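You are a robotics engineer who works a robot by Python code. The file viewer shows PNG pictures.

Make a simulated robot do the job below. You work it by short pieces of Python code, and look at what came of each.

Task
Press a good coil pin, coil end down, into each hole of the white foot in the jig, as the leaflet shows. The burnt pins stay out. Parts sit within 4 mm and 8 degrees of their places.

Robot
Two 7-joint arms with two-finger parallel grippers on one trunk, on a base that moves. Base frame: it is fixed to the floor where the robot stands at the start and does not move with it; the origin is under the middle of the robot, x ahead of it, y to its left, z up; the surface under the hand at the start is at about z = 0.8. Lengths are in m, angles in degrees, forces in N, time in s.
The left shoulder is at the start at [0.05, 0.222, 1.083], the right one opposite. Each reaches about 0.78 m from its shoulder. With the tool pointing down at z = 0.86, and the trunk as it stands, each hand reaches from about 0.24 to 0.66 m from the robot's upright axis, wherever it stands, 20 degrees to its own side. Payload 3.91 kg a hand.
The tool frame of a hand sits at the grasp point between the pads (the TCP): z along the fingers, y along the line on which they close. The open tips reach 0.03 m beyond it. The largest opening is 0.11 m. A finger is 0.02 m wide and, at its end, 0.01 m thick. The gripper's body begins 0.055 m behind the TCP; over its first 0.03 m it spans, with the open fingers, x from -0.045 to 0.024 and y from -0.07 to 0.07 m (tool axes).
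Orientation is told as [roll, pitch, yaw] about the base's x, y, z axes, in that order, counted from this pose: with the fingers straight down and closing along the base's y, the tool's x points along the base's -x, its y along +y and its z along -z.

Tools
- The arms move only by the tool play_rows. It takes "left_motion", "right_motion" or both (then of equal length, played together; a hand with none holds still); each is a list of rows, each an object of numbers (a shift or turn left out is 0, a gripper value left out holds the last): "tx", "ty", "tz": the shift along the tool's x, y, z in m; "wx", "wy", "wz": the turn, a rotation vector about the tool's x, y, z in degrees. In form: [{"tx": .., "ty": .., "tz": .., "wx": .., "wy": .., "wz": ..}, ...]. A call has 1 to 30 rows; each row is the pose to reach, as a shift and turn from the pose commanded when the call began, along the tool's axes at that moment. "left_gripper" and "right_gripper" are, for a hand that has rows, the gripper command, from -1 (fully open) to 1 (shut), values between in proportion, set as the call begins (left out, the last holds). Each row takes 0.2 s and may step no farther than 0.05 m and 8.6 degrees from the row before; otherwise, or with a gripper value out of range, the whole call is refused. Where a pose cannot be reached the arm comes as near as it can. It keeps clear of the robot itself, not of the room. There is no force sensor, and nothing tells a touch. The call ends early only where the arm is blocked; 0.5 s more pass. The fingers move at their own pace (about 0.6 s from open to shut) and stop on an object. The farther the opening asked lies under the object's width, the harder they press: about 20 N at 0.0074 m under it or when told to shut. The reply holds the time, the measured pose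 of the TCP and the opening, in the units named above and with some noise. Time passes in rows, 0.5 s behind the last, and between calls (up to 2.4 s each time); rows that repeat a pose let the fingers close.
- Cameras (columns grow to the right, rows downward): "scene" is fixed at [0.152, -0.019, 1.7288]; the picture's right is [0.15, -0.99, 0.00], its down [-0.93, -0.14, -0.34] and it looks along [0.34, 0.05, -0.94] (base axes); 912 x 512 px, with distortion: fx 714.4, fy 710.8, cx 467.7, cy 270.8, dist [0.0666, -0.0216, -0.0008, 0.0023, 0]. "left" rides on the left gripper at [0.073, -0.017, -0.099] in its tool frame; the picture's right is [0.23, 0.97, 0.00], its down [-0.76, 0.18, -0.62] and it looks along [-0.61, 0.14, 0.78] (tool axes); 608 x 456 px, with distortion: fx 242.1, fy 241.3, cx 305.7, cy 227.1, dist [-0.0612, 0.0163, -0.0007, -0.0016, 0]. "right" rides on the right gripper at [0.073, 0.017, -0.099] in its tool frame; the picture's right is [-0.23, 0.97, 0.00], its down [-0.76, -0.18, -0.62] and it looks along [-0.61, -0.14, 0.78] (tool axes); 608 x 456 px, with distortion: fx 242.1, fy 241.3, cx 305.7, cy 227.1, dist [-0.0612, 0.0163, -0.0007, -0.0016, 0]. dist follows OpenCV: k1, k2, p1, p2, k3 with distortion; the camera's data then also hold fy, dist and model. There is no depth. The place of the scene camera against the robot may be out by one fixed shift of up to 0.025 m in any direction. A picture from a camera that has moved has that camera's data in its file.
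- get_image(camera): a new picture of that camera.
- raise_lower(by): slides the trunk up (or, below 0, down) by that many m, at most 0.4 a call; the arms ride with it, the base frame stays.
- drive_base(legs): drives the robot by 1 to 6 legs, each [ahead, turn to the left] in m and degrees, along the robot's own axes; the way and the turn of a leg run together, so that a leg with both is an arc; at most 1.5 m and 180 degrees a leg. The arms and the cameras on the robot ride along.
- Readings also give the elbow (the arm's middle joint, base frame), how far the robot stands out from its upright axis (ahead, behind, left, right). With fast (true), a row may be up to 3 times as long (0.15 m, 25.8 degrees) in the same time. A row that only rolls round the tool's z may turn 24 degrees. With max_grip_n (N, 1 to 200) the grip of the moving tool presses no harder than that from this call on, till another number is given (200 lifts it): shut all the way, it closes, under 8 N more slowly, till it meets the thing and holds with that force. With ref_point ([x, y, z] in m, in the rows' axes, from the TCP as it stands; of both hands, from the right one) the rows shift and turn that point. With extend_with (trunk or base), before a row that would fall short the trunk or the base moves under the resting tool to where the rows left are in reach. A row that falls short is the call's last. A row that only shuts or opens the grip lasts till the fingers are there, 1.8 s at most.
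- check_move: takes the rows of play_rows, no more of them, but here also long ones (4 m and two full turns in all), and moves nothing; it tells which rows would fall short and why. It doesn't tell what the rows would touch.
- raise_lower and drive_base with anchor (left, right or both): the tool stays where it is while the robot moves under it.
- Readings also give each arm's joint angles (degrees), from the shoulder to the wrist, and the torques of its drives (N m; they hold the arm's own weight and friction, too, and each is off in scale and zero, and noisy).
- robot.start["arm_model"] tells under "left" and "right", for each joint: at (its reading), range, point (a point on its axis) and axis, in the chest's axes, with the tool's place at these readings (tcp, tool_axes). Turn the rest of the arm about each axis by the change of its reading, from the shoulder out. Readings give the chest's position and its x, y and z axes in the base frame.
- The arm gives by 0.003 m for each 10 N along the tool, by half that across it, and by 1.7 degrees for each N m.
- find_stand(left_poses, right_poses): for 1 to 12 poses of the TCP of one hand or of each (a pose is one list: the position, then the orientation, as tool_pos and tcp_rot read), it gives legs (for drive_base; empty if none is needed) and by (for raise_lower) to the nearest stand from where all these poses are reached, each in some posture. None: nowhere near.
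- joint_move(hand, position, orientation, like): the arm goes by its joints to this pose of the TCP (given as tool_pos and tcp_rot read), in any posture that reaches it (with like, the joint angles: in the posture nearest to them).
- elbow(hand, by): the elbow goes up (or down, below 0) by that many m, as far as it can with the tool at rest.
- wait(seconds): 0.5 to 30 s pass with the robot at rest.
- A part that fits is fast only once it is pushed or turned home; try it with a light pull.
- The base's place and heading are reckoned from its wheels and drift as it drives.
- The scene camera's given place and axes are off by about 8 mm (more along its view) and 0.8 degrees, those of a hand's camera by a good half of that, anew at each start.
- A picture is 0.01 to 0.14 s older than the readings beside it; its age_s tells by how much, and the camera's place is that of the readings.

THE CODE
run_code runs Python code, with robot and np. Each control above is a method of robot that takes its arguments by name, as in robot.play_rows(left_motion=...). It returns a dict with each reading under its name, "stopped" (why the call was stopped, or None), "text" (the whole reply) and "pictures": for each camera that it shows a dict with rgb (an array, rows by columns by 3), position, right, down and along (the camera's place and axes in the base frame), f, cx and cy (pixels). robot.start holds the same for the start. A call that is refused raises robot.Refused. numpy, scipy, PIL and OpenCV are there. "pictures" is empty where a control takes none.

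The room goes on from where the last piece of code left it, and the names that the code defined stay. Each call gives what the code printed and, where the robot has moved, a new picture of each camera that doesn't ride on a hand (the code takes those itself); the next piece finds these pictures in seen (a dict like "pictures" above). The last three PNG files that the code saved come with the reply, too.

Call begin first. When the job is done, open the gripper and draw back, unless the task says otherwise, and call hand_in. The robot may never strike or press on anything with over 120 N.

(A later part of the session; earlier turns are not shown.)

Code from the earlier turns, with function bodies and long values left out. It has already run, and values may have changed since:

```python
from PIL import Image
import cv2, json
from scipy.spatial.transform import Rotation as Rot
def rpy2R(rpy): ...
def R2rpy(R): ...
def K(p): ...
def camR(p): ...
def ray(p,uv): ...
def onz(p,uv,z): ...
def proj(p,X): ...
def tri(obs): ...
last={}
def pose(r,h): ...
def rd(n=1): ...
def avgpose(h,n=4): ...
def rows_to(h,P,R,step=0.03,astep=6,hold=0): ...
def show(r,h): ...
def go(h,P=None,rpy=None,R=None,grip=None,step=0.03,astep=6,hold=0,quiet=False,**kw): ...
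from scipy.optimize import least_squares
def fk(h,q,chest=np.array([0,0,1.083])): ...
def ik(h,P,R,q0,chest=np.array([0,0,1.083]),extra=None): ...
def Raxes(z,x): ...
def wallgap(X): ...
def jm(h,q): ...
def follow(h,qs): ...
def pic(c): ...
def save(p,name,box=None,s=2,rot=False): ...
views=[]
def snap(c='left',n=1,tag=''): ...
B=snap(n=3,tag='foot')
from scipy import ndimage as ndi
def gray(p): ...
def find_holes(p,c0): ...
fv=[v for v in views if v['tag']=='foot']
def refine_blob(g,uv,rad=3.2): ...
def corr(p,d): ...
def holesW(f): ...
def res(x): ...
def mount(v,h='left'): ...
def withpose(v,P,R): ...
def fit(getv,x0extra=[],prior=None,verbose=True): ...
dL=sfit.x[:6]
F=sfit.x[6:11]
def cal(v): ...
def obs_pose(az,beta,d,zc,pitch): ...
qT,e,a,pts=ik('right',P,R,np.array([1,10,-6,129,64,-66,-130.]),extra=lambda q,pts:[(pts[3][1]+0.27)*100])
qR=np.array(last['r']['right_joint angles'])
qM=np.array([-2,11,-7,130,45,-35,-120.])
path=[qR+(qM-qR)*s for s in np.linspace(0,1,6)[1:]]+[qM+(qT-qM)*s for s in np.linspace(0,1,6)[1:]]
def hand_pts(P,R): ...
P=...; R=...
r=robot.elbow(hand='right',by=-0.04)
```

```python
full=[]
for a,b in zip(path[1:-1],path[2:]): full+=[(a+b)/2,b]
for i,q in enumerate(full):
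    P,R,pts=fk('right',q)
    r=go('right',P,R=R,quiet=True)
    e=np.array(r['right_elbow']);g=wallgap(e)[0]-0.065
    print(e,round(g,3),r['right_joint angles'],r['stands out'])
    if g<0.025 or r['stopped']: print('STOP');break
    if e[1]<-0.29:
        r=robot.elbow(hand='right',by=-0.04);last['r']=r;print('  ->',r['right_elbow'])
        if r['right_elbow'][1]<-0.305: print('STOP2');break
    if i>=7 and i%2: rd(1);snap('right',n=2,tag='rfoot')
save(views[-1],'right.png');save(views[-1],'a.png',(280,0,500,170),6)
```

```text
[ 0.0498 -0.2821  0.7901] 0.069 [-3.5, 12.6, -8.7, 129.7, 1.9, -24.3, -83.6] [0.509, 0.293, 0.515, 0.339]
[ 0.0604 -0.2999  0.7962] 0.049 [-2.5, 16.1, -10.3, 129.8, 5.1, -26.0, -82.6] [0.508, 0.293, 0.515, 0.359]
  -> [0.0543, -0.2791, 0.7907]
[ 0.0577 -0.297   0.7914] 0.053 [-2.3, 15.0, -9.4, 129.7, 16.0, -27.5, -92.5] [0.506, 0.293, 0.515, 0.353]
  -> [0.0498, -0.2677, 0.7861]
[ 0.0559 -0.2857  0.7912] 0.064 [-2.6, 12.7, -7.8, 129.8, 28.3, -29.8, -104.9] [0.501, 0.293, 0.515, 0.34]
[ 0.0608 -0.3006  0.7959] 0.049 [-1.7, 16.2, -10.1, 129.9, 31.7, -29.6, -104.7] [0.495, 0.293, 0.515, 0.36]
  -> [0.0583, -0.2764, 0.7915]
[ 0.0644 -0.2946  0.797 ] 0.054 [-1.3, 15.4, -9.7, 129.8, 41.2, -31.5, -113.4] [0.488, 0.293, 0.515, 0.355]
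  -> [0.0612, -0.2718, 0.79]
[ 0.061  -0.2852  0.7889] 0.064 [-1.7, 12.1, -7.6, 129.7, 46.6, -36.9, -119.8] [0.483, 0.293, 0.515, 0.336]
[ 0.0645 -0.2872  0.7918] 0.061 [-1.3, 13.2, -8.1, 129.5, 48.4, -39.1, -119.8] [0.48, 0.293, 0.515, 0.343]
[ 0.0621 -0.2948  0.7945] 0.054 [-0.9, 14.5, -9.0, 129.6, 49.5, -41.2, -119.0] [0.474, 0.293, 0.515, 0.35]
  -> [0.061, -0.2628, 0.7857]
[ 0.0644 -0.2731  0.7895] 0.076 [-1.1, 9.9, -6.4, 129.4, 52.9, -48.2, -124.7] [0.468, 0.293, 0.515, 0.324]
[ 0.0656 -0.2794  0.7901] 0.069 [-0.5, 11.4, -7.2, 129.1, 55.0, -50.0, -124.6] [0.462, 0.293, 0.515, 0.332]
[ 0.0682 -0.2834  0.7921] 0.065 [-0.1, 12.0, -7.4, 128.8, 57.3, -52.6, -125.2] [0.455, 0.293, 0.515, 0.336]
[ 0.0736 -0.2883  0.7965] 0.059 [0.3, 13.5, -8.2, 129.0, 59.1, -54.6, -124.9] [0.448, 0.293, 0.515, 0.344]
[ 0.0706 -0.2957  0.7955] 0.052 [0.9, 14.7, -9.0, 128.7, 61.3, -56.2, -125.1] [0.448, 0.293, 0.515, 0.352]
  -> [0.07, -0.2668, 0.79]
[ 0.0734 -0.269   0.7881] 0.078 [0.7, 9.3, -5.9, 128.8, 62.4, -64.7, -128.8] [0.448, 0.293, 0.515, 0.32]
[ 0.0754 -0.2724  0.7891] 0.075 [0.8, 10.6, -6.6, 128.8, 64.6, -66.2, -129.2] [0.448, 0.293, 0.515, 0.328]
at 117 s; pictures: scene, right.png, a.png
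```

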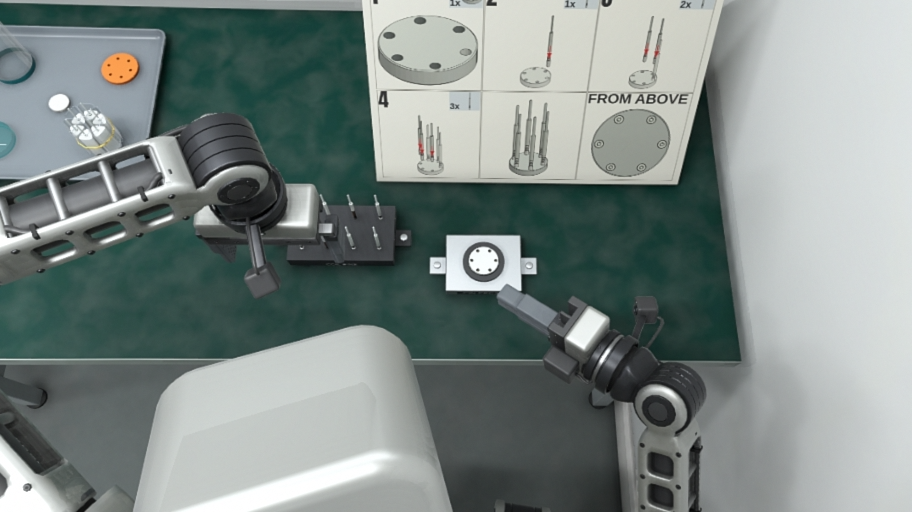

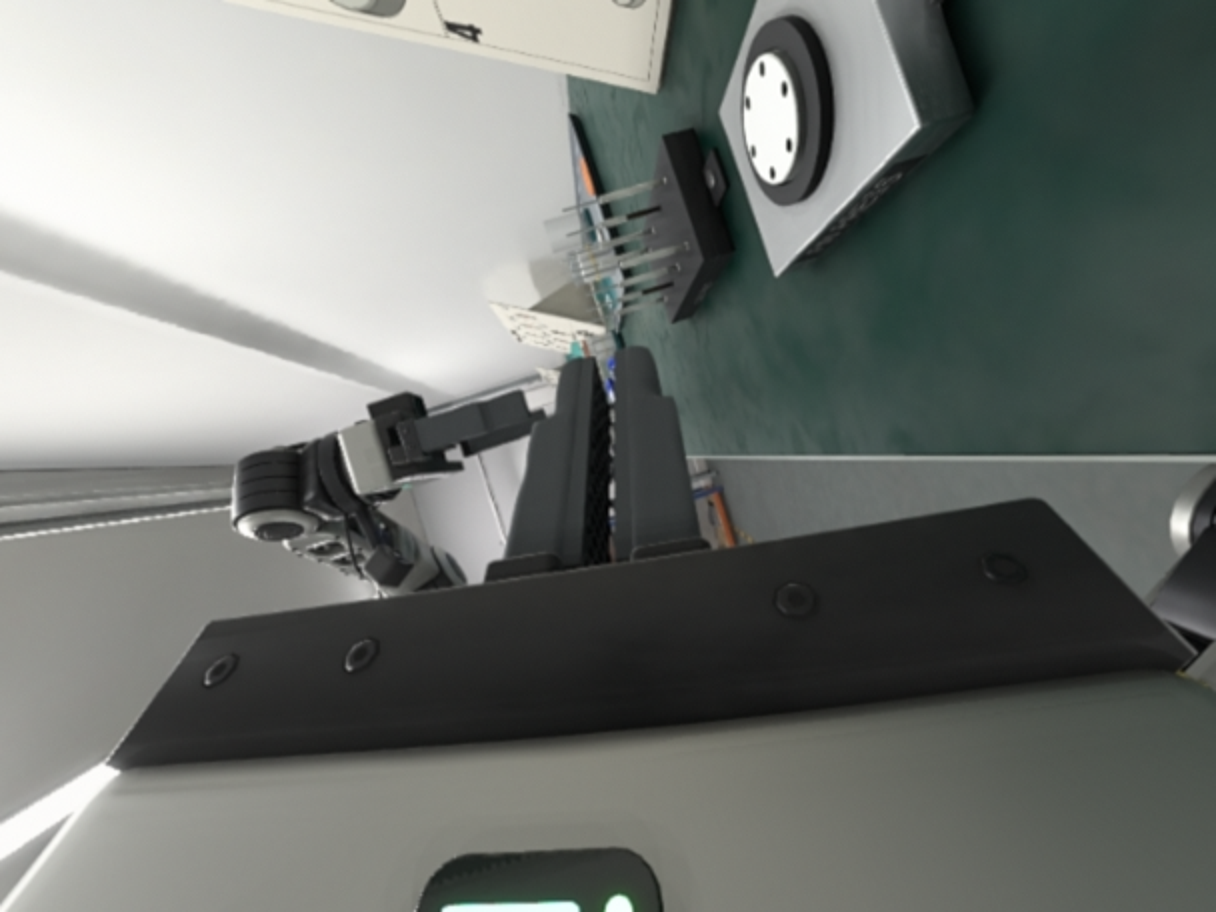

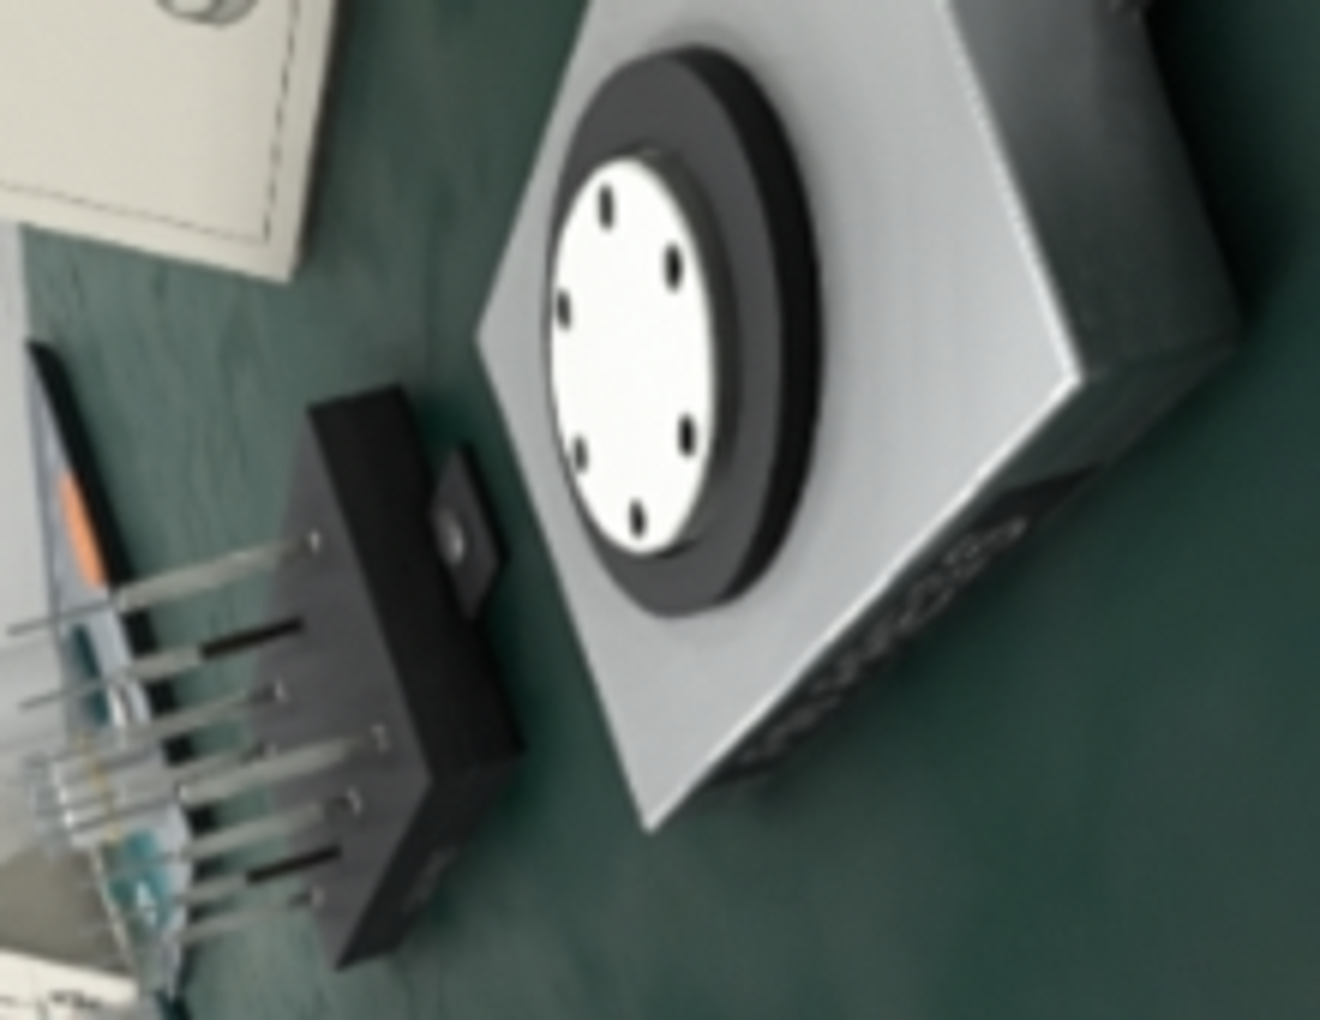

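```python
rv=[v for v in views if v['tag']=='rack'];rc=[cal(v) for v in rv]
def cp(x,y,o,s=5): return (o[0]+(x+.5)/s-.5,o[1]+(y+.5)/s-.5)
for nm,a,b,c in [('top',(898,919),(878,740),(1021,541)),('sh',(893,785),(860,650),(985,480)),('base',(891,584),(835,529),(936,397)),('rackc',(1024,543),(948,467),(1061,303)),('rackc2',(238,380),(254,321),(268,234))]:
    print(nm,tri([(rc[-1],cp(*a,(170,90))),(rc[-2],cp(*b,(170,90))),(rc[0],cp(*c,(170,50)))]))
tA=[(1021,541),(783,522),(536,502),(286,485),(953,798),(745,783),(533,770),(318,755)]
pins0=np.array([onz(rc[0],cp(*t,(170,50)),0.8935) for t in tA]);print(pins0)
```

```text
top [0.4576 0.2423 0.8935]
sh [0.458  0.2426 0.8684]
base [0.4587 0.2437 0.8238]
rackc [0.4375 0.2598 0.8226]
rackc2 [0.4589 0.1199 0.8221]
[[0.4573 0.2428 0.8935]
 [0.4624 0.2092 0.8935]
 [0.4672 0.1753 0.8935]
 [0.4722 0.1418 0.8935]
 [0.5014 0.2497 0.8935]
 [0.506  0.2155 0.8935]
 [0.511  0.1819 0.8935]
 [0.5156 0.1483 0.8935]]
at 117 s; pictures: none, as the robot has not moved
```

```python
def gcmd(gap): return 1-2*gap/0.1103
def upright(p,box,s=5):
    a=p['rgb'][box[1]:box[3],box[0]:box[2]]
    a=cv2.resize(a,None,fx=s,fy=s,interpolation=cv2.INTER_CUBIC)
    return np.ascontiguousarray(np.rot90(a,-1))
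r=go('left',[0.46,0.1,0.98],rpy=[0,0,9],grip=gcmd(0.012))
r=go('left',[0.478,0.002,0.96],rpy=[0,0,-20])
r=go('left',[0.478,0.002,0.89],hold=3)
a1=snap('right',3,'fing');l1=snap('left',3,'fing')
r=go('left',rpy=[0,0,69],hold=3)
a2=snap('right',3,'fing');l2=snap('left',3,'fing')
Image.fromarray(np.hstack([upright(a1,(200,0,430,140)),upright(a2,(200,0,430,140))])).save('a.png')
save(l1,'b.png');show(r,'right')
```

```text
left t 118.4 pos [0.4597, 0.0998, 0.9795] rot [0.0, 0.2, 9.1] gap 0.0124 elb [0.3016, 0.3393, 1.1956] q [115.7, 26.6, -108.8, 91.7, 113.0, -83.4, 69.0] stop None out [0.507, 0.293, 0.407, 0.327]
left t 119.8 pos [0.4769, 0.0021, 0.9584] rot [0.0, 0.3, -19.9] gap 0.0124 elb [0.3308, 0.2469, 1.1768] q [109.1, 8.8, -105.5, 76.0, 111.6, -83.3, 43.3] stop None out [0.526, 0.293, 0.316, 0.327]
left t 121.0 pos [0.4756, 0.0025, 0.89] rot [0.0, 0.2, -19.8] gap 0.0124 elb [0.3402, 0.2517, 1.1401] q [102.3, 9.0, -108.4, 78.2, 105.7, -76.9, 45.6] stop None out [0.524, 0.293, 0.317, 0.327]
left t 124.7 pos [0.4782, 0.0024, 0.8902] rot [0.2, 0.0, 69.0] gap 0.0124 elb [0.3327, 0.238, 1.1661] q [108.5, 6.2, -117.7, 77.4, 115.0, -70.7, 131.2] stop None out [0.539, 0.293, 0.306, 0.327]
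right t 124.7 pos [0.3952, -0.054, 0.9096] rot [-78.0, 0.0, 151.7] gap 0.004 elb [0.0749, -0.2745, 0.7879] q [0.9, 10.6, -6.6, 128.8, 64.6, -66.3, -129.1] stop None out [0.539, 0.293, 0.306, 0.327]
at 125 s; pictures: scene, a.png, b.png
```

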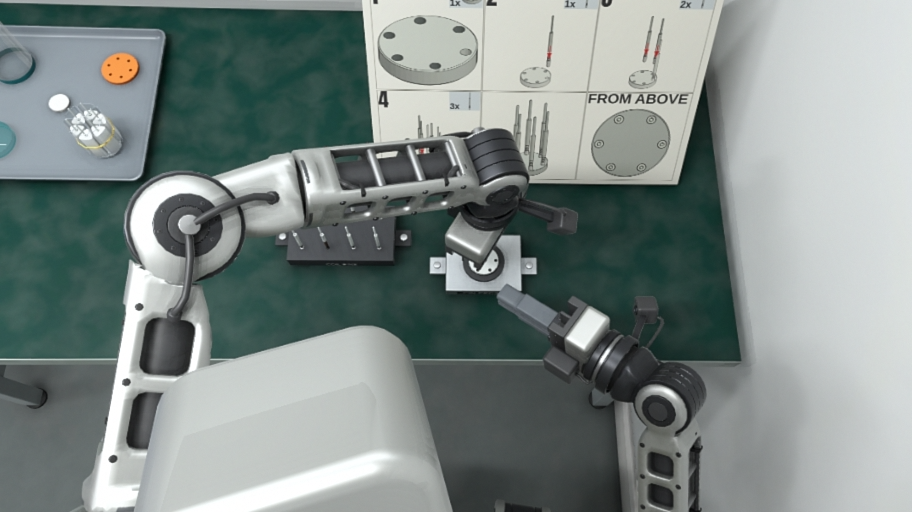

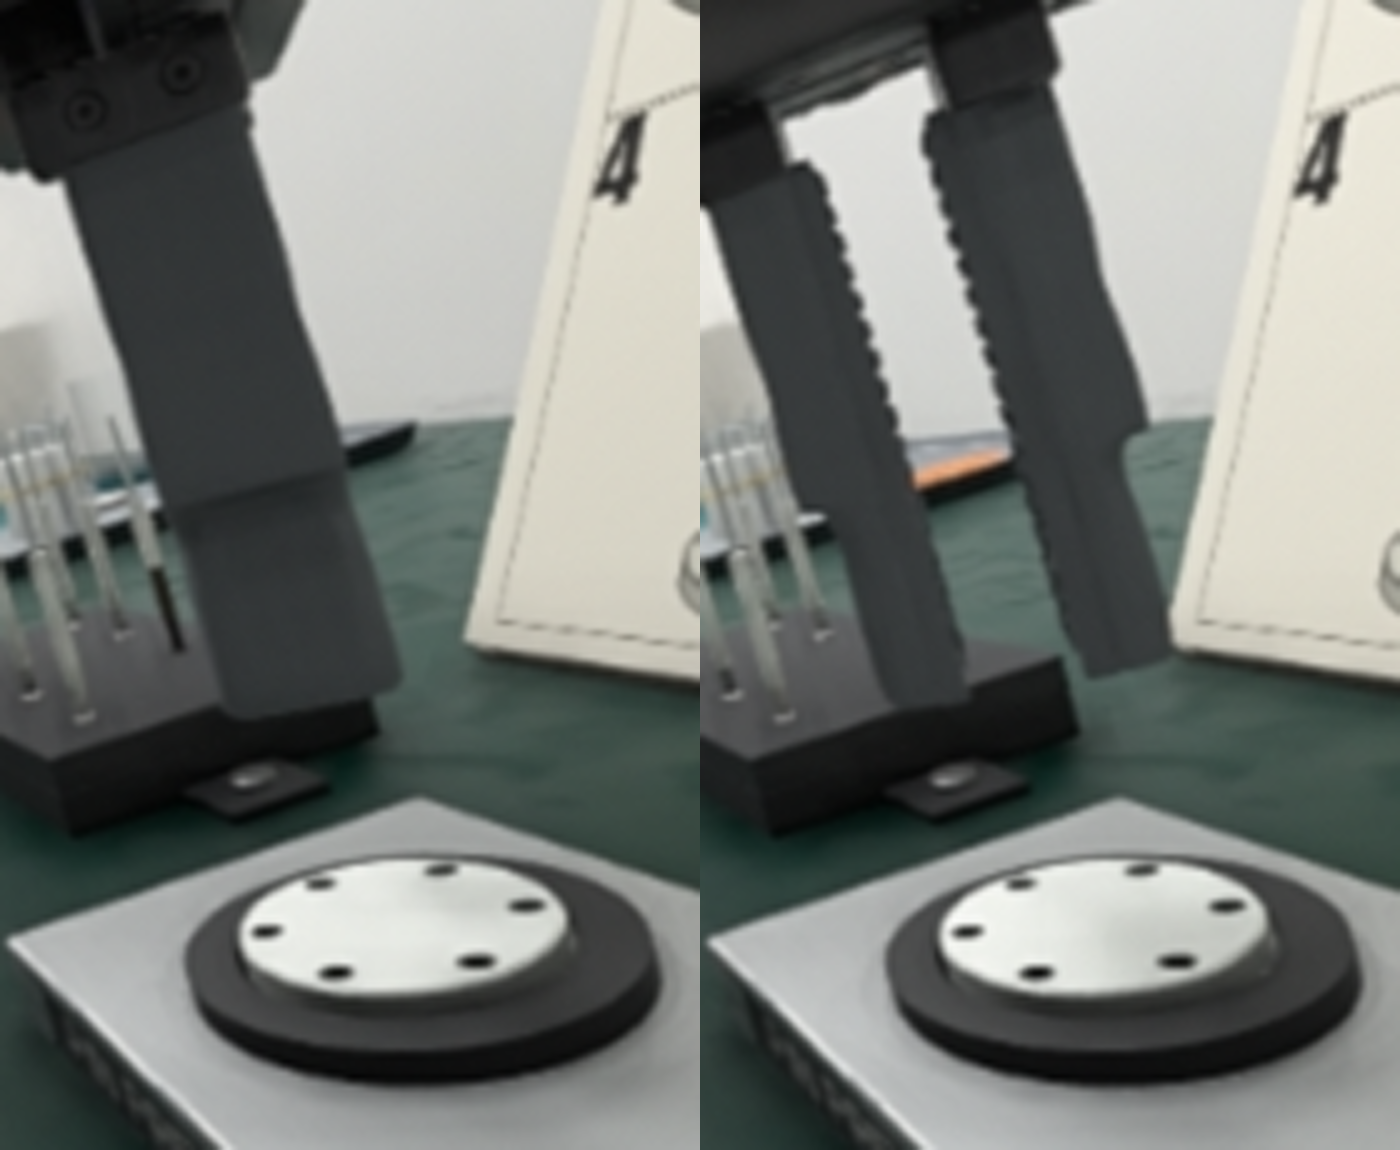

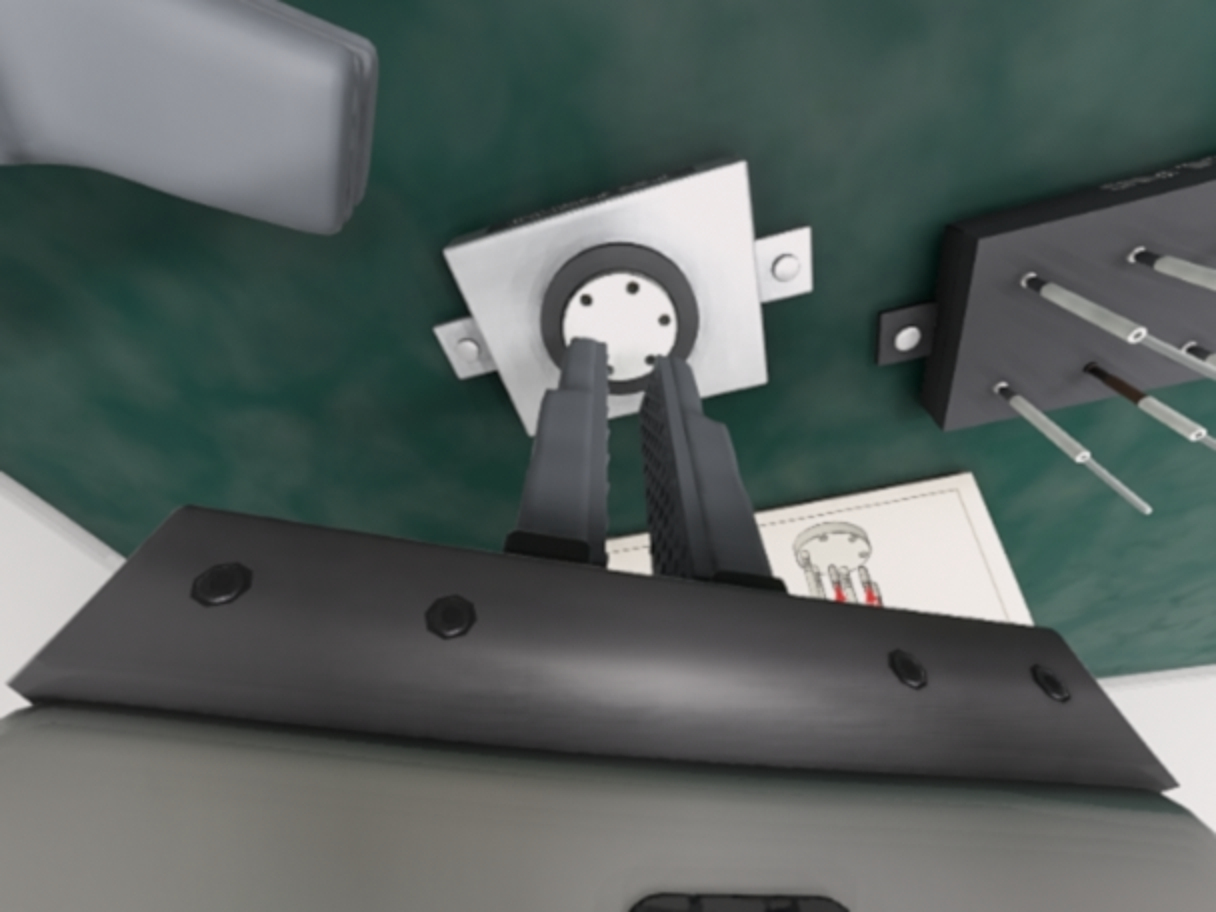

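```python
r=go('left',[0.478,0.002,0.96],rpy=[0,0,9],quiet=True)
def profile(p,X0,X1,half=7,ch=0,n=6,step=0.1):
    # mean cross profile of the projected 3D segment
    X=np.linspace(X0,X1,n);U=proj(p,X);t=U[-1]-U[0];t/=np.linalg.norm(t);nr=np.array([-t[1],t[0]])
    s=np.arange(-half,half+1e-6,step);img=p['img'][...,ch] if ch is not None else p['img'].mean(2)
    pts=U[:,None,:]+s[None,:,None]*nr
    return s,ndi.map_coordinates(img,[pts[...,1],pts[...,0]],order=3,mode='nearest').mean(0),U.mean(0),nr
def edges(s,pr,wpx,search=2.0,sign=1):
    g=np.gradient(pr,s)*sign
    best=None
    i0=np.nonzero(np.abs(s+wpx/2)<search)[0];i1=np.nonzero(np.abs(s-wpx/2)<search)[0]
    a=i0[np.argmax(g[i0])];b=i1[np.argmin(g[i1])]
    def sub(i,sg):
        w=np.clip(sg*g-0.5*sg*g[i],0,None)*(np.abs(s-s[i])<1.6);return (w*s).sum()/max(w.sum(),1e-9)
    return sub(a,1),sub(b,-1),g[a],-g[b]
def pxscale(p,X,nr):
    d=X-p['position'];h=np.array([-d[1],d[0],0]);h/=np.linalg.norm(h)
    U=proj(p,[X,X+h*0.001]);return (U[1]-U[0])@nr,h
pinax={}
for k,t in enumerate(pins0):
    A=[];b=[];W={0:[],1:[]}
    for v in rc:
        for (z0,z1,dia,kind) in [(0.838,0.846,4.4,0),(0.848,0.856,4.4,0),(0.856,0.863,4.4,0),(0.874,0.881,2.4,1),(0.881,0.888,2.4,1)]:
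            if k in(1,6) and z0<0.852: continue
            X0=np.r_[t[:2]+[.0004,.0002],z0];X1=np.r_[X0[:2],z1];Xm=(X0+X1)/2
            s,pr,U,nr=profile(v,X0,X1);sc,h=pxscale(v,Xm,nr)
            a,bb,ga,gb=edges(s,pr,dia*abs(sc))
            if min(ga,gb)<20 or max(pr[0],pr[-1])>130 or U[1]>270: continue
            off=(a+bb)/2/sc;W[kind].append((bb-a)/abs(sc))
            dz=(Xm[2]-0.86)*1000
            A.append([h[0],h[1],h[0]*dz,h[1]*dz]);b.append(off+h[:2]@Xm[:2]*1000)
    A=np.array(A);b=np.array(b)
    x=least_squares(lambda x:A@x-b,np.r_[t[:2]*1000,0,0],loss='soft_l1',f_scale=0.3).x
    pinax[k]=x;print(k,x[:2],np.degrees(x[2:]),len(b),np.std(A@x-b).round(2),np.median(W[0]).round(2),np.median(W[1]).round(2))
```

```text
0 [458.0527 242.5774] [ 0.2674 -0.2372] 37 0.63 4.64 2.58
1 [463.3336 208.5175] [ 0.1111 -0.1705] 23 0.58 4.48 2.42
2 [468.6466 174.6184] [-0.094  -0.7044] 37 0.61 4.56 2.47
3 [474.4235 140.4822] [-0.4008 -0.5407] 24 0.28 4.4 2.38
4 [501.9027 249.5025] [ 0.0783 -0.8701] 34 0.68 4.66 2.53
5 [507.5513 215.5078] [ 0.1357 -0.8497] 38 0.65 4.64 2.54
6 [513.3035 181.5484] [-0.5916 -0.5907] 21 0.47 4.66 2.62
7 [518.5472 147.3888] [-0.6456 -0.6918] 29 0.44 4.52 2.5
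at 127 s; pictures: scene
```

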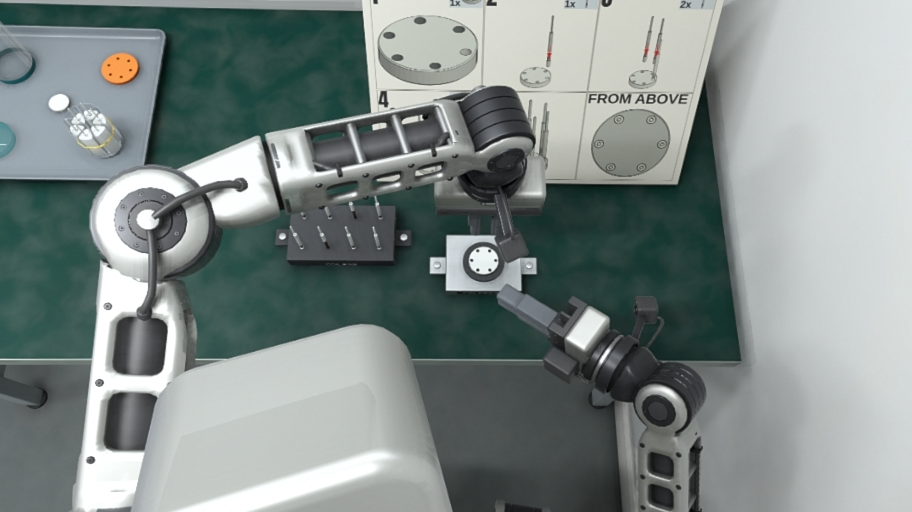

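```python
def overlay(p,box,s,lines=[],pts=[],rot=0):
    a=cv2.resize(p['rgb'][box[1]:box[3],box[0]:box[2]],None,fx=s,fy=s,interpolation=cv2.INTER_CUBIC).copy()
    f=lambda U:((U-np.array(box[:2])+.5)*s-.5)
    for L,c in lines:
        U=f(proj(p,np.array(L)));cv2.polylines(a,[np.round(U*16).astype(np.int32)],False,c,1,cv2.LINE_AA,4)
    for X,c in pts:
        U=f(proj(p,X)[0] if len(X)==3 else np.array(X));cv2.circle(a,tuple(int(v) for v in np.round(U*16)),40,c,-1,cv2.LINE_AA,4)
    return np.ascontiguousarray(np.rot90(a,rot))
def finger_lines(v,gap):
    P,R=v['cmd'];L=[]
    for sg in (1,-1):
        y=sg*gap/2
        L.append((P+np.array([[0.01,y,-0.03],[0.01,y,0.03],[-0.01,y,0.03],[-0.01,y,-0.03]])@R.T,(255,255,0)))
        L.append((P+np.array([[0.01,y,0.03],[0.01,y+sg*0.01,0.03],[0.01,y+sg*0.01,0.005]])@R.T,(255,255,0)))
    return L
k=3;px,py=pinax[k][:2]/1000
r=go('left',[px,py,0.96],grip=gcmd(0.014))
r=go('left',[px,py,0.93],hold=3)
v=snap('left',3,'pre');c=cal(v)
a=overlay(c,(260,110,380,290),6,finger_lines(v,r['left_finger_gap'])+[([[px,py,.822],[px,py,.8935]],(255,0,0))])
Image.fromarray(np.hstack([a,overlay(c,(260,110,380,290),6)])).save('a.png')
```

```text
left t 128.8 pos [0.4734, 0.1432, 0.9613] rot [-0.1, 0.0, 9.1] gap 0.0143 elb [0.2911, 0.365, 1.1799] q [112.9, 32.3, -109.7, 91.7, 109.2, -82.7, 63.8] stop None out [0.522, 0.293, 0.435, 0.328]
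left t 129.6 pos [0.4754, 0.1404, 0.9299] rot [0.0, 0.1, 9.1] gap 0.0143 elb [0.2999, 0.364, 1.1721] q [111.1, 31.7, -112.6, 92.2, 107.9, -78.7, 64.1] stop None out [0.523, 0.293, 0.434, 0.327]
at 130 s; pictures: scene, a.png
```

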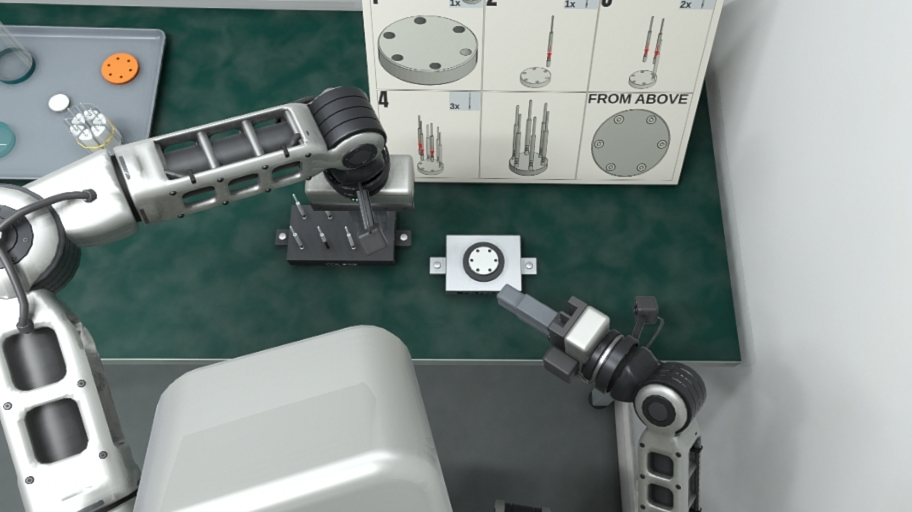

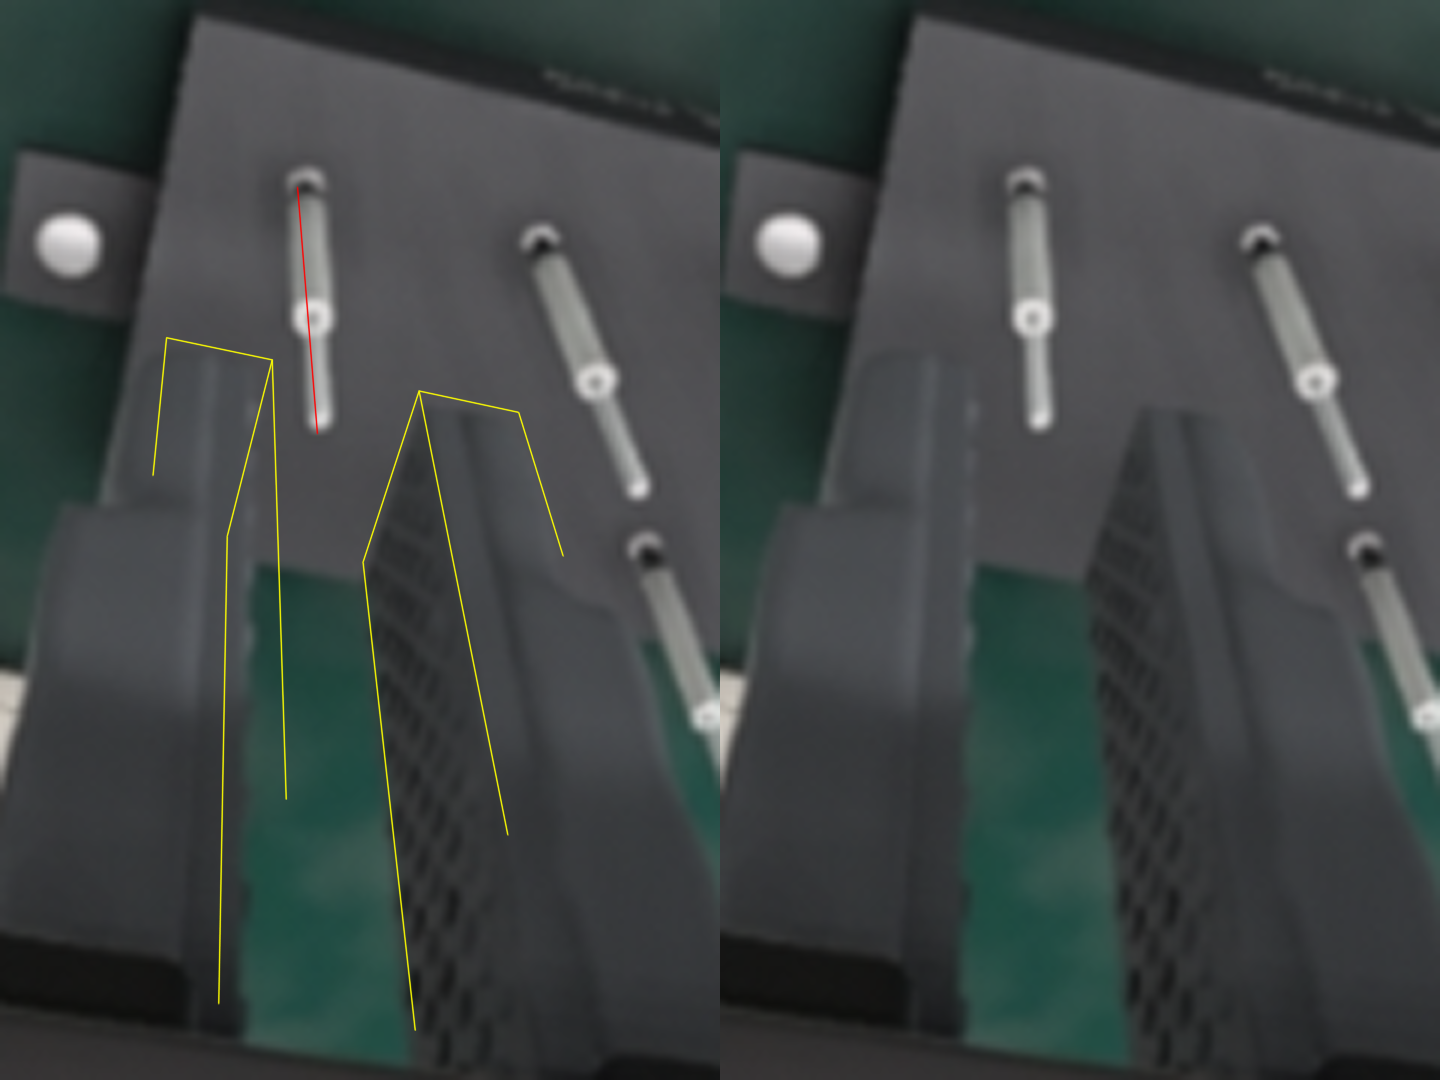

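```python
cB=cal(B)
jc=np.array([onz(cB,cp(*u,(170,50)),0.818) for u in [(430,278),(1154,342),(1016,810),(448,772)]]);print(jc)
# height of plate from two views
cb2=cal(fv[11]);save(fv[11],'a.png',(200,60,460,240),5);save(fv[1],'b.png',(200,60,460,240),5)
print([onz(rc[0],cp(*u,(170,50)),0.822) for u in [(268,234),(1061,303),(965,692),(310,645)]])
```

```text
[[ 0.4456 -0.0538  0.818 ]
 [ 0.4304  0.0459  0.818 ]
 [ 0.5109  0.0589  0.818 ]
 [ 0.5252 -0.0421  0.818 ]]
[array([0.4585, 0.1212, 0.822 ]), array([0.4375, 0.2609, 0.822 ]), array([0.518 , 0.2738, 0.822 ]), array([0.5382, 0.1324, 0.822 ])]
at 130 s; pictures: a.png, b.png
```

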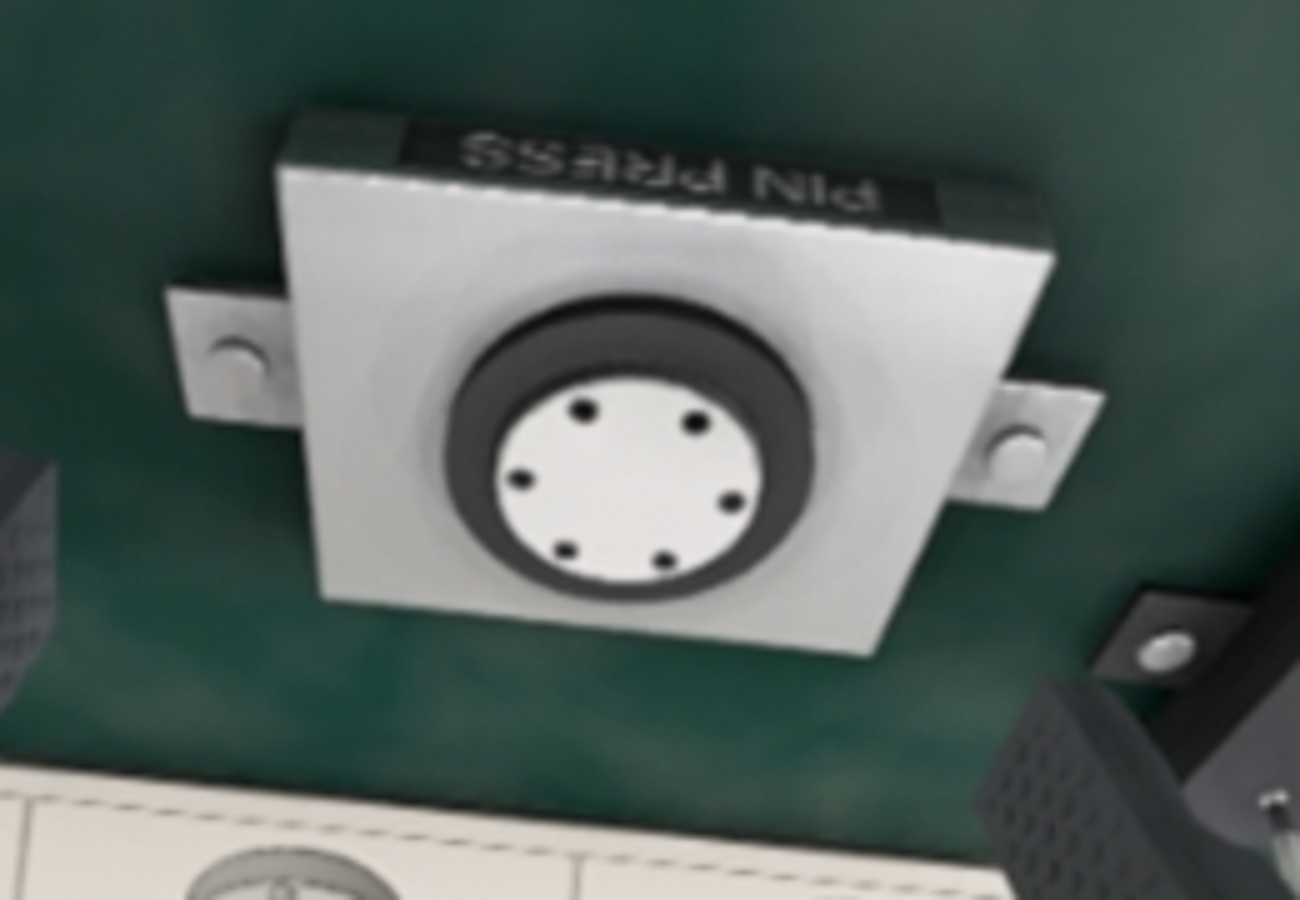

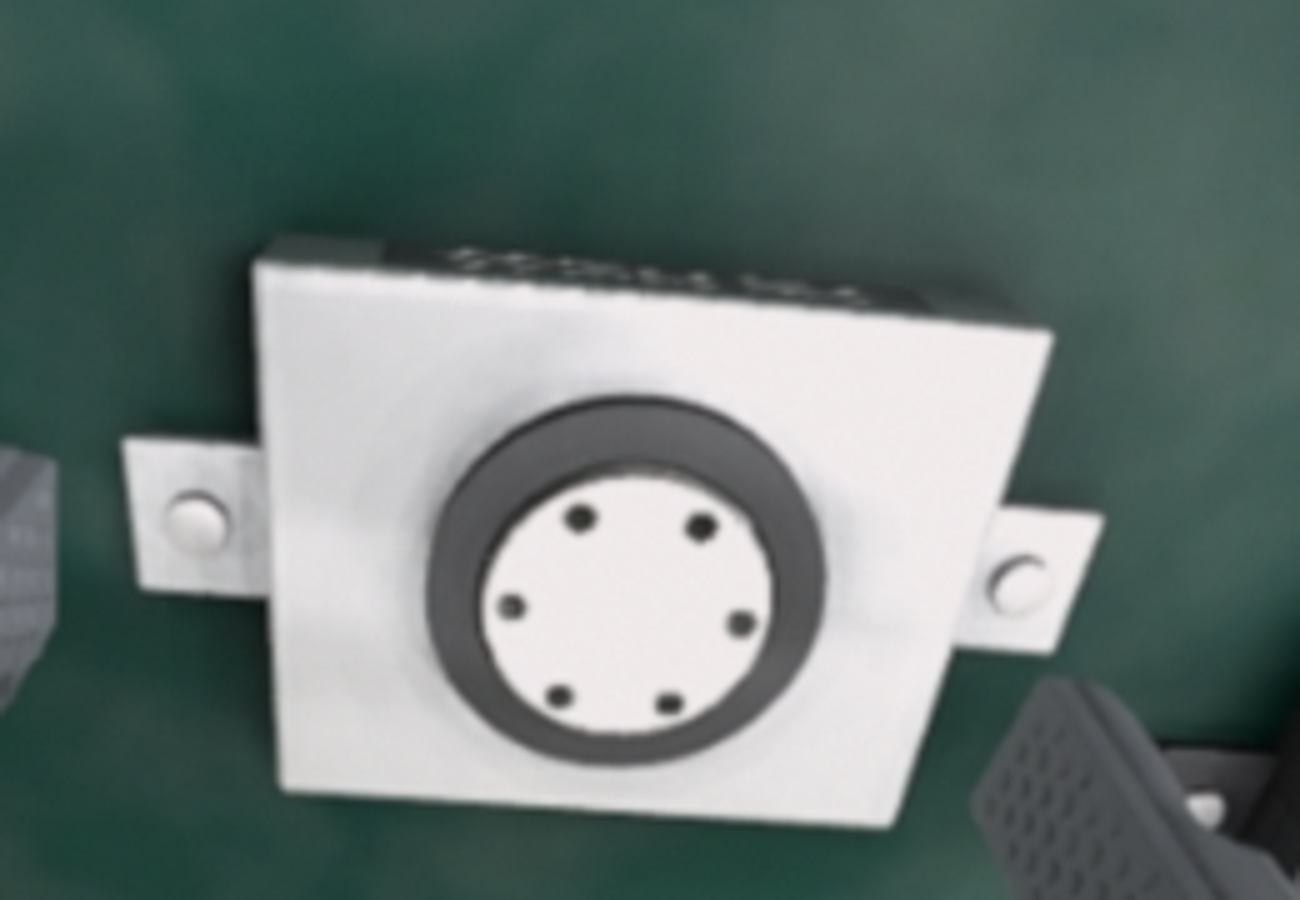

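```python
mask_open=np.zeros((456,608),np.uint8)
cv2.fillPoly(mask_open,[(np.array([(0,590),(140,465),(300,340),(385,293),(428,298),(428,378),(335,520),(860,598),(785,440),(820,386),(847,390),(917,460),(1012,605),(1216,770),(1216,912),(0,912)])/2).astype(np.int32)],1)
mask_open=ndi.binary_dilation(mask_open,iterations=4)
def fproj(p,X):
    c=(np.atleast_2d(X)-p['position'])@camR(p);x=c[:,0]/c[:,2];y=c[:,1]/c[:,2];k1,k2,p1,p2,k3=p['dist'];r2=x*x+y*y
    f=1+k1*r2+k2*r2*r2
    return np.c_[p['f']*(x*f+2*p1*x*y+p2*(r2+2*x*x))+p['cx'],p['fy']*(y*f+p1*(r2+2*y*y)+2*p2*x*y)+p['cy']]
proj=fproj
def Rz(a): a=np.radians(a);return np.array([[np.cos(a),-np.sin(a),0],[np.sin(a),np.cos(a),0],[0,0,1]])
# model point sets
ts=np.linspace(-0.85,0.85,7)
PLloc=np.array([(1,t) for t in ts]+[(-1,t) for t in ts]+[(t,1) for t in ts]+[(t,-1) for t in ts])
PLn=np.array([(1,0)]*7+[(-1,0)]*7+[(0,1)]*7+[(0,-1)]*7,float)
DA=np.radians(np.arange(6)*60+30);DA=np.r_[DA-.2,DA+.2]
def model(m):
    # m: foot(5), Rdisc, plate cx,cy,yaw,hx,hy,z
    H=holesW(m[:5]);a=DA+np.radians(m[3])
    Dn=np.c_[np.cos(a),np.sin(a),0*a];D=(np.array(m[:3])+m[5]*Dn)/1000
    R=Rz(m[8]);Pp=(np.c_[PLloc*m[9:11],np.zeros(28)]@R.T+[m[6],m[7],m[11]])/1000
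    return H,np.r_[D,Pp],np.r_[Dn,np.c_[PLn,np.zeros(28)]@R.T]
def inimg(U,mask,b=8):
    ok=(U[:,0]>b)&(U[:,0]<608-b)&(U[:,1]>b)&(U[:,1]<456-b)
    I=np.clip(np.nan_to_num(U).astype(int),0,[607,455]);return ok&~mask[I[:,1],I[:,0]] if mask is not None else ok
def meas_edges(c,E,N,mask,search=3.5,ming=20):
    g=c['img'][...,0];co=ndi.spline_filter(g,3)
    U=proj(c,E);T=np.cross([0,0,1],N);t=proj(c,E+T*1e-4)-U;t/=np.linalg.norm(t,axis=1)[:,None]
    n=np.c_[-t[:,1],t[:,0]];n*=np.sign(((proj(c,E+N*1e-4)-U)*n).sum(1))[:,None]
    out=[];s=np.arange(-search-2,search+2.01,.1)
    for i in np.nonzero(inimg(U,mask))[0]:
        w=np.linspace(-1.5,1.5,4) if i<12 else np.linspace(-4,4,9)
        P=U[i]+s[None,:,None]*n[i]+w[:,None,None]*t[i]
        pr=ndi.map_coordinates(co,[P[...,1],P[...,0]],order=3,prefilter=False,mode='nearest').mean(0)
        gr=-np.gradient(pr,s);j=np.argmax(gr*(np.abs(s)<search))
        if gr[j]<ming: continue
        ww=np.clip(gr-.5*gr[j],0,None)*(np.abs(s-s[j])<1.8);out.append((i,U[i]+n[i]*(ww*s).sum()/ww.sum(),n[i]))
    return out
SEG=[(0.838,0.846,4.5),(0.848,0.856,4.5),(0.856,0.863,4.5),(0.874,0.881,2.4),(0.881,0.888,2.4)]
def meas_pin(c,xy,mask,burnt=False,segs=SEG,search=2.0):
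    out=[]
    for z0,z1,dia in segs:
        if burnt and z0<0.852: continue
        X0=np.r_[xy,z0];X1=np.r_[xy,z1];Xm=(X0+X1)/2
        if ((Xm-c['position'])@c['along'])<0.03 or not inimg(proj(c,[X0,X1]),mask).all(): continue
        s,pr,U,nr=profile(c,X0,X1,half=9);sc,h=pxscale(c,Xm,nr)
        if dia*abs(sc)>11: continue
        a,b,ga,gb=edges(s,pr,dia*abs(sc),search)
        if min(ga,gb)<18 or abs((b-a)/abs(sc)-dia)>0.5 or max(np.interp([a-3,b+3],s,pr))>120: continue
        out.append((Xm[2],U+nr*(a+b)/2,nr))
    return out
allv=fv+rv
m0=np.array([*F,20,478,2.2,8.7,40,50,816.5])
PX=np.array([pinax[k][:2] for k in range(8)])
dv=np.zeros((len(allv),6));d0=dL.copy()
def perturbed(v,d,dd):
    P,R=v['cmd'];return corr(withpose(v,P+dd[:3]/1000,Rot.from_rotvec(np.radians(dd[3:])).as_matrix()@R),d)
from scipy.sparse import lil_matrix
for it in range(3):
    H,E,N=model(m0);M=[]
    for v,dd in zip(allv,dv):
        c=perturbed(v,d0,dd);me=meas_edges(c,E,N,mask_open,search=4 if it==0 else 2)
        mp=[(k,)+o for k in range(8) for o in meas_pin(c,PX[k]/1000,mask_open,k in(1,6),search=3 if it==0 else 1.5)]
        hs=v.get('holes',{})
        M.append(dict(ei=np.array([o[0] for o in me],int),eu=np.array([o[1] for o in me]).reshape(-1,2),en=np.array([o[2] for o in me]).reshape(-1,2),
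          pk=np.array([o[0] for o in mp],int),pz=np.array([o[1] for o in mp]),pu=np.array([o[2] for o in mp]).reshape(-1,2),pn=np.array([o[3] for o in mp]).reshape(-1,2),hi=np.array(list(hs),int),hu=np.array(list(hs.values())).reshape(-1,2)))
    def res(x,split=False):
        d=x[:6];m=x[6:18];px=x[18:34].reshape(8,2);D=x[34:].reshape(-1,6);H,E,N=model(m);a=[];b=[];h=[]
        for v,dd,o in zip(allv,D,M):
            c=perturbed(v,d,dd)
            a.append(((proj(c,E[o['ei']])-o['eu'])*o['en']).sum(1))
            b.append(((proj(c,np.c_[px[o['pk']]/1000,o['pz']])-o['pu'])*o['pn']).sum(1))
            h.append((proj(c,H[o['hi']])-o['hu']).ravel())
        a,b,h=map(np.concatenate,(a,b,h))
        if split: return a,b,h
        return np.r_[a/.2,b/.2,h/.15,(D/[.35,.35,.35,.08,.08,.08]).ravel(),d/[6,6,6,.8,.8,.8]]
    s=least_squares(res,np.r_[d0,m0,PX.ravel(),dv.ravel()],loss='soft_l1',f_scale=2,max_nfev=15,x_scale='jac')
    x=s.x;d0=x[:6];m0=x[6:18];PX=x[18:34].reshape(8,2);dv=x[34:].reshape(-1,6)
    print(d0,m0,[(len(z),(1.48*np.median(np.abs(z))).round(3)) for z in res(x,True)])
print(PX);print(dv.round(2));print(np.sqrt(np.diag(np.linalg.inv(s.jac.T@s.jac)))[:18])
```

```text
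[-6.5977 -0.3193  7.2332 -0.7462  0.8883  0.2376] [477.9378   1.3561 825.7532 -81.317   15.9245  19.7379 477.9494   1.4357   8.8167  40.1227  50.0259 817.8357] [(714, np.float64(0.218)), (395, np.float64(0.098)), (168, np.float64(0.121))]
[-4.812  -0.8071 10.6301 -0.3042  0.4863 -0.0753] [477.8311   1.5699 823.3375 -81.2235  15.8538  19.6746 477.8486   1.5533   8.8988  39.9598  49.9149 815.2557] [(714, np.float64(0.166)), (408, np.float64(0.073)), (168, np.float64(0.116))]
[-4.8499 -0.6337 10.4608 -0.2956  0.5007 -0.0717] [477.8257   1.5803 823.5526 -81.2194  15.8534  19.6734 477.8434   1.5682   8.9033  39.9596  49.9151 815.4637] [(714, np.float64(0.166)), (399, np.float64(0.069)), (168, np.float64(0.115))]
[[458.2648 242.1606]
 [463.4947 208.7046]
 [468.7306 175.1383]
 [474.0607 141.5887]
 [501.6516 248.9383]
 [506.9094 215.4131]
 [512.1411 181.8686]
 [517.4399 148.3659]]
[[ 0.02 -0.44 -0.49  0.01  0.04  0.06]
 [ 0.04 -0.48 -0.22 -0.   -0.02  0.07]
 [ 0.01 -0.66  0.58 -0.   -0.01  0.12]
 [-1.09 -0.52  1.05  0.01  0.13  0.07]
 [-0.24  0.28  0.48  0.08  0.02  0.02]
 [-0.04  0.15  0.81  0.01  0.06  0.01]
 [ 0.33 -0.15 -0.36 -0.03 -0.06  0.03]
 [-0.32 -0.14 -0.63 -0.02  0.09 -0.24]
 [-0.18  0.11 -0.49 -0.01  0.07 -0.03]
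 [-0.   -0.25 -0.24  0.06  0.07 -0.02]
 [ 0.85  0.85  0.44  0.09 -0.1  -0.04]
 [ 0.02  0.03 -0.24 -0.02  0.03  0.  ]
 [ 0.48  0.76 -0.19  0.02 -0.02  0.06]
 [-0.41  0.04  0.81 -0.01 -0.12  0.19]
 [ 0.72 -0.58  0.13 -0.13  0.04  0.22]
 [-0.35  1.22 -0.69  0.06  0.02 -0.1 ]
 [-1.02  0.61  0.67 -0.06 -0.02 -0.08]
 [-0.57 -0.7  -0.18  0.03  0.01 -0.1 ]
 [ 0.06  0.29  0.    0.12  0.03 -0.1 ]
 [ 0.08  0.15 -0.06 -0.1   0.06 -0.23]
 [ 0.58  0.31  0.09 -0.01  0.04  0.03]
 [ 1.18 -0.29 -0.44  0.21  0.01  0.06]]
[0.1744 0.6168 0.7341 0.0357 0.0474 0.0517 0.1419 0.1438 0.9349 0.0773 0.022  0.0239 0.1439 0.1454 0.0618 0.0432 0.0537 0.9353]
at 130 s; pictures: none, as the robot has not moved
```

```python
dL=d0.copy();F=m0[:5].copy()
v=[x for x in views if x['tag']=='pre'][-1];c=cal(v)
print('cam in tool',v['cmd'][1].T@(c['position']-v['cmd'][0]))
px,py=PX[3]/1000
a=overlay(c,(260,110,380,290),6,finger_lines(v,0.0143)+[([[px,py,.821],[px,py,.892]],(255,0,0))])
c2=cal(fv[0])
b=overlay(c2,(130,110,250,290),6,finger_lines(fv[0],0.1103));b2=overlay(c2,(380,110,500,290),6,finger_lines(fv[0],0.1103))
Image.fromarray(np.hstack([b,a,b2])).save('a.png')
rc=[perturbed(v,dL,dd) for v,dd in zip(allv,dv)][len(fv):]
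for nm,a,b,c in [('top',(898,919),(878,740),(1021,541)),('sh',(893,785),(860,650),(985,480)),('base',(891,584),(835,529),(936,397)),('rackc',(1024,543),(948,467),(1061,303)),('rackc2',(238,380),(254,321),(268,234))]:
    print(nm,tri([(rc[-1],cp(*a,(170,90))),(rc[-2],cp(*b,(170,90))),(rc[0],cp(*c,(170,50)))]))
```

```text
cam in tool [ 0.0666 -0.0202 -0.0913]
top [0.4584 0.2422 0.89  ]
sh [0.4585 0.2421 0.8654]
base [0.4587 0.2424 0.822 ]
rackc [0.4376 0.258  0.821 ]
rackc2 [0.4599 0.1203 0.8206]
at 130 s; pictures: none, as the robot has not moved
```

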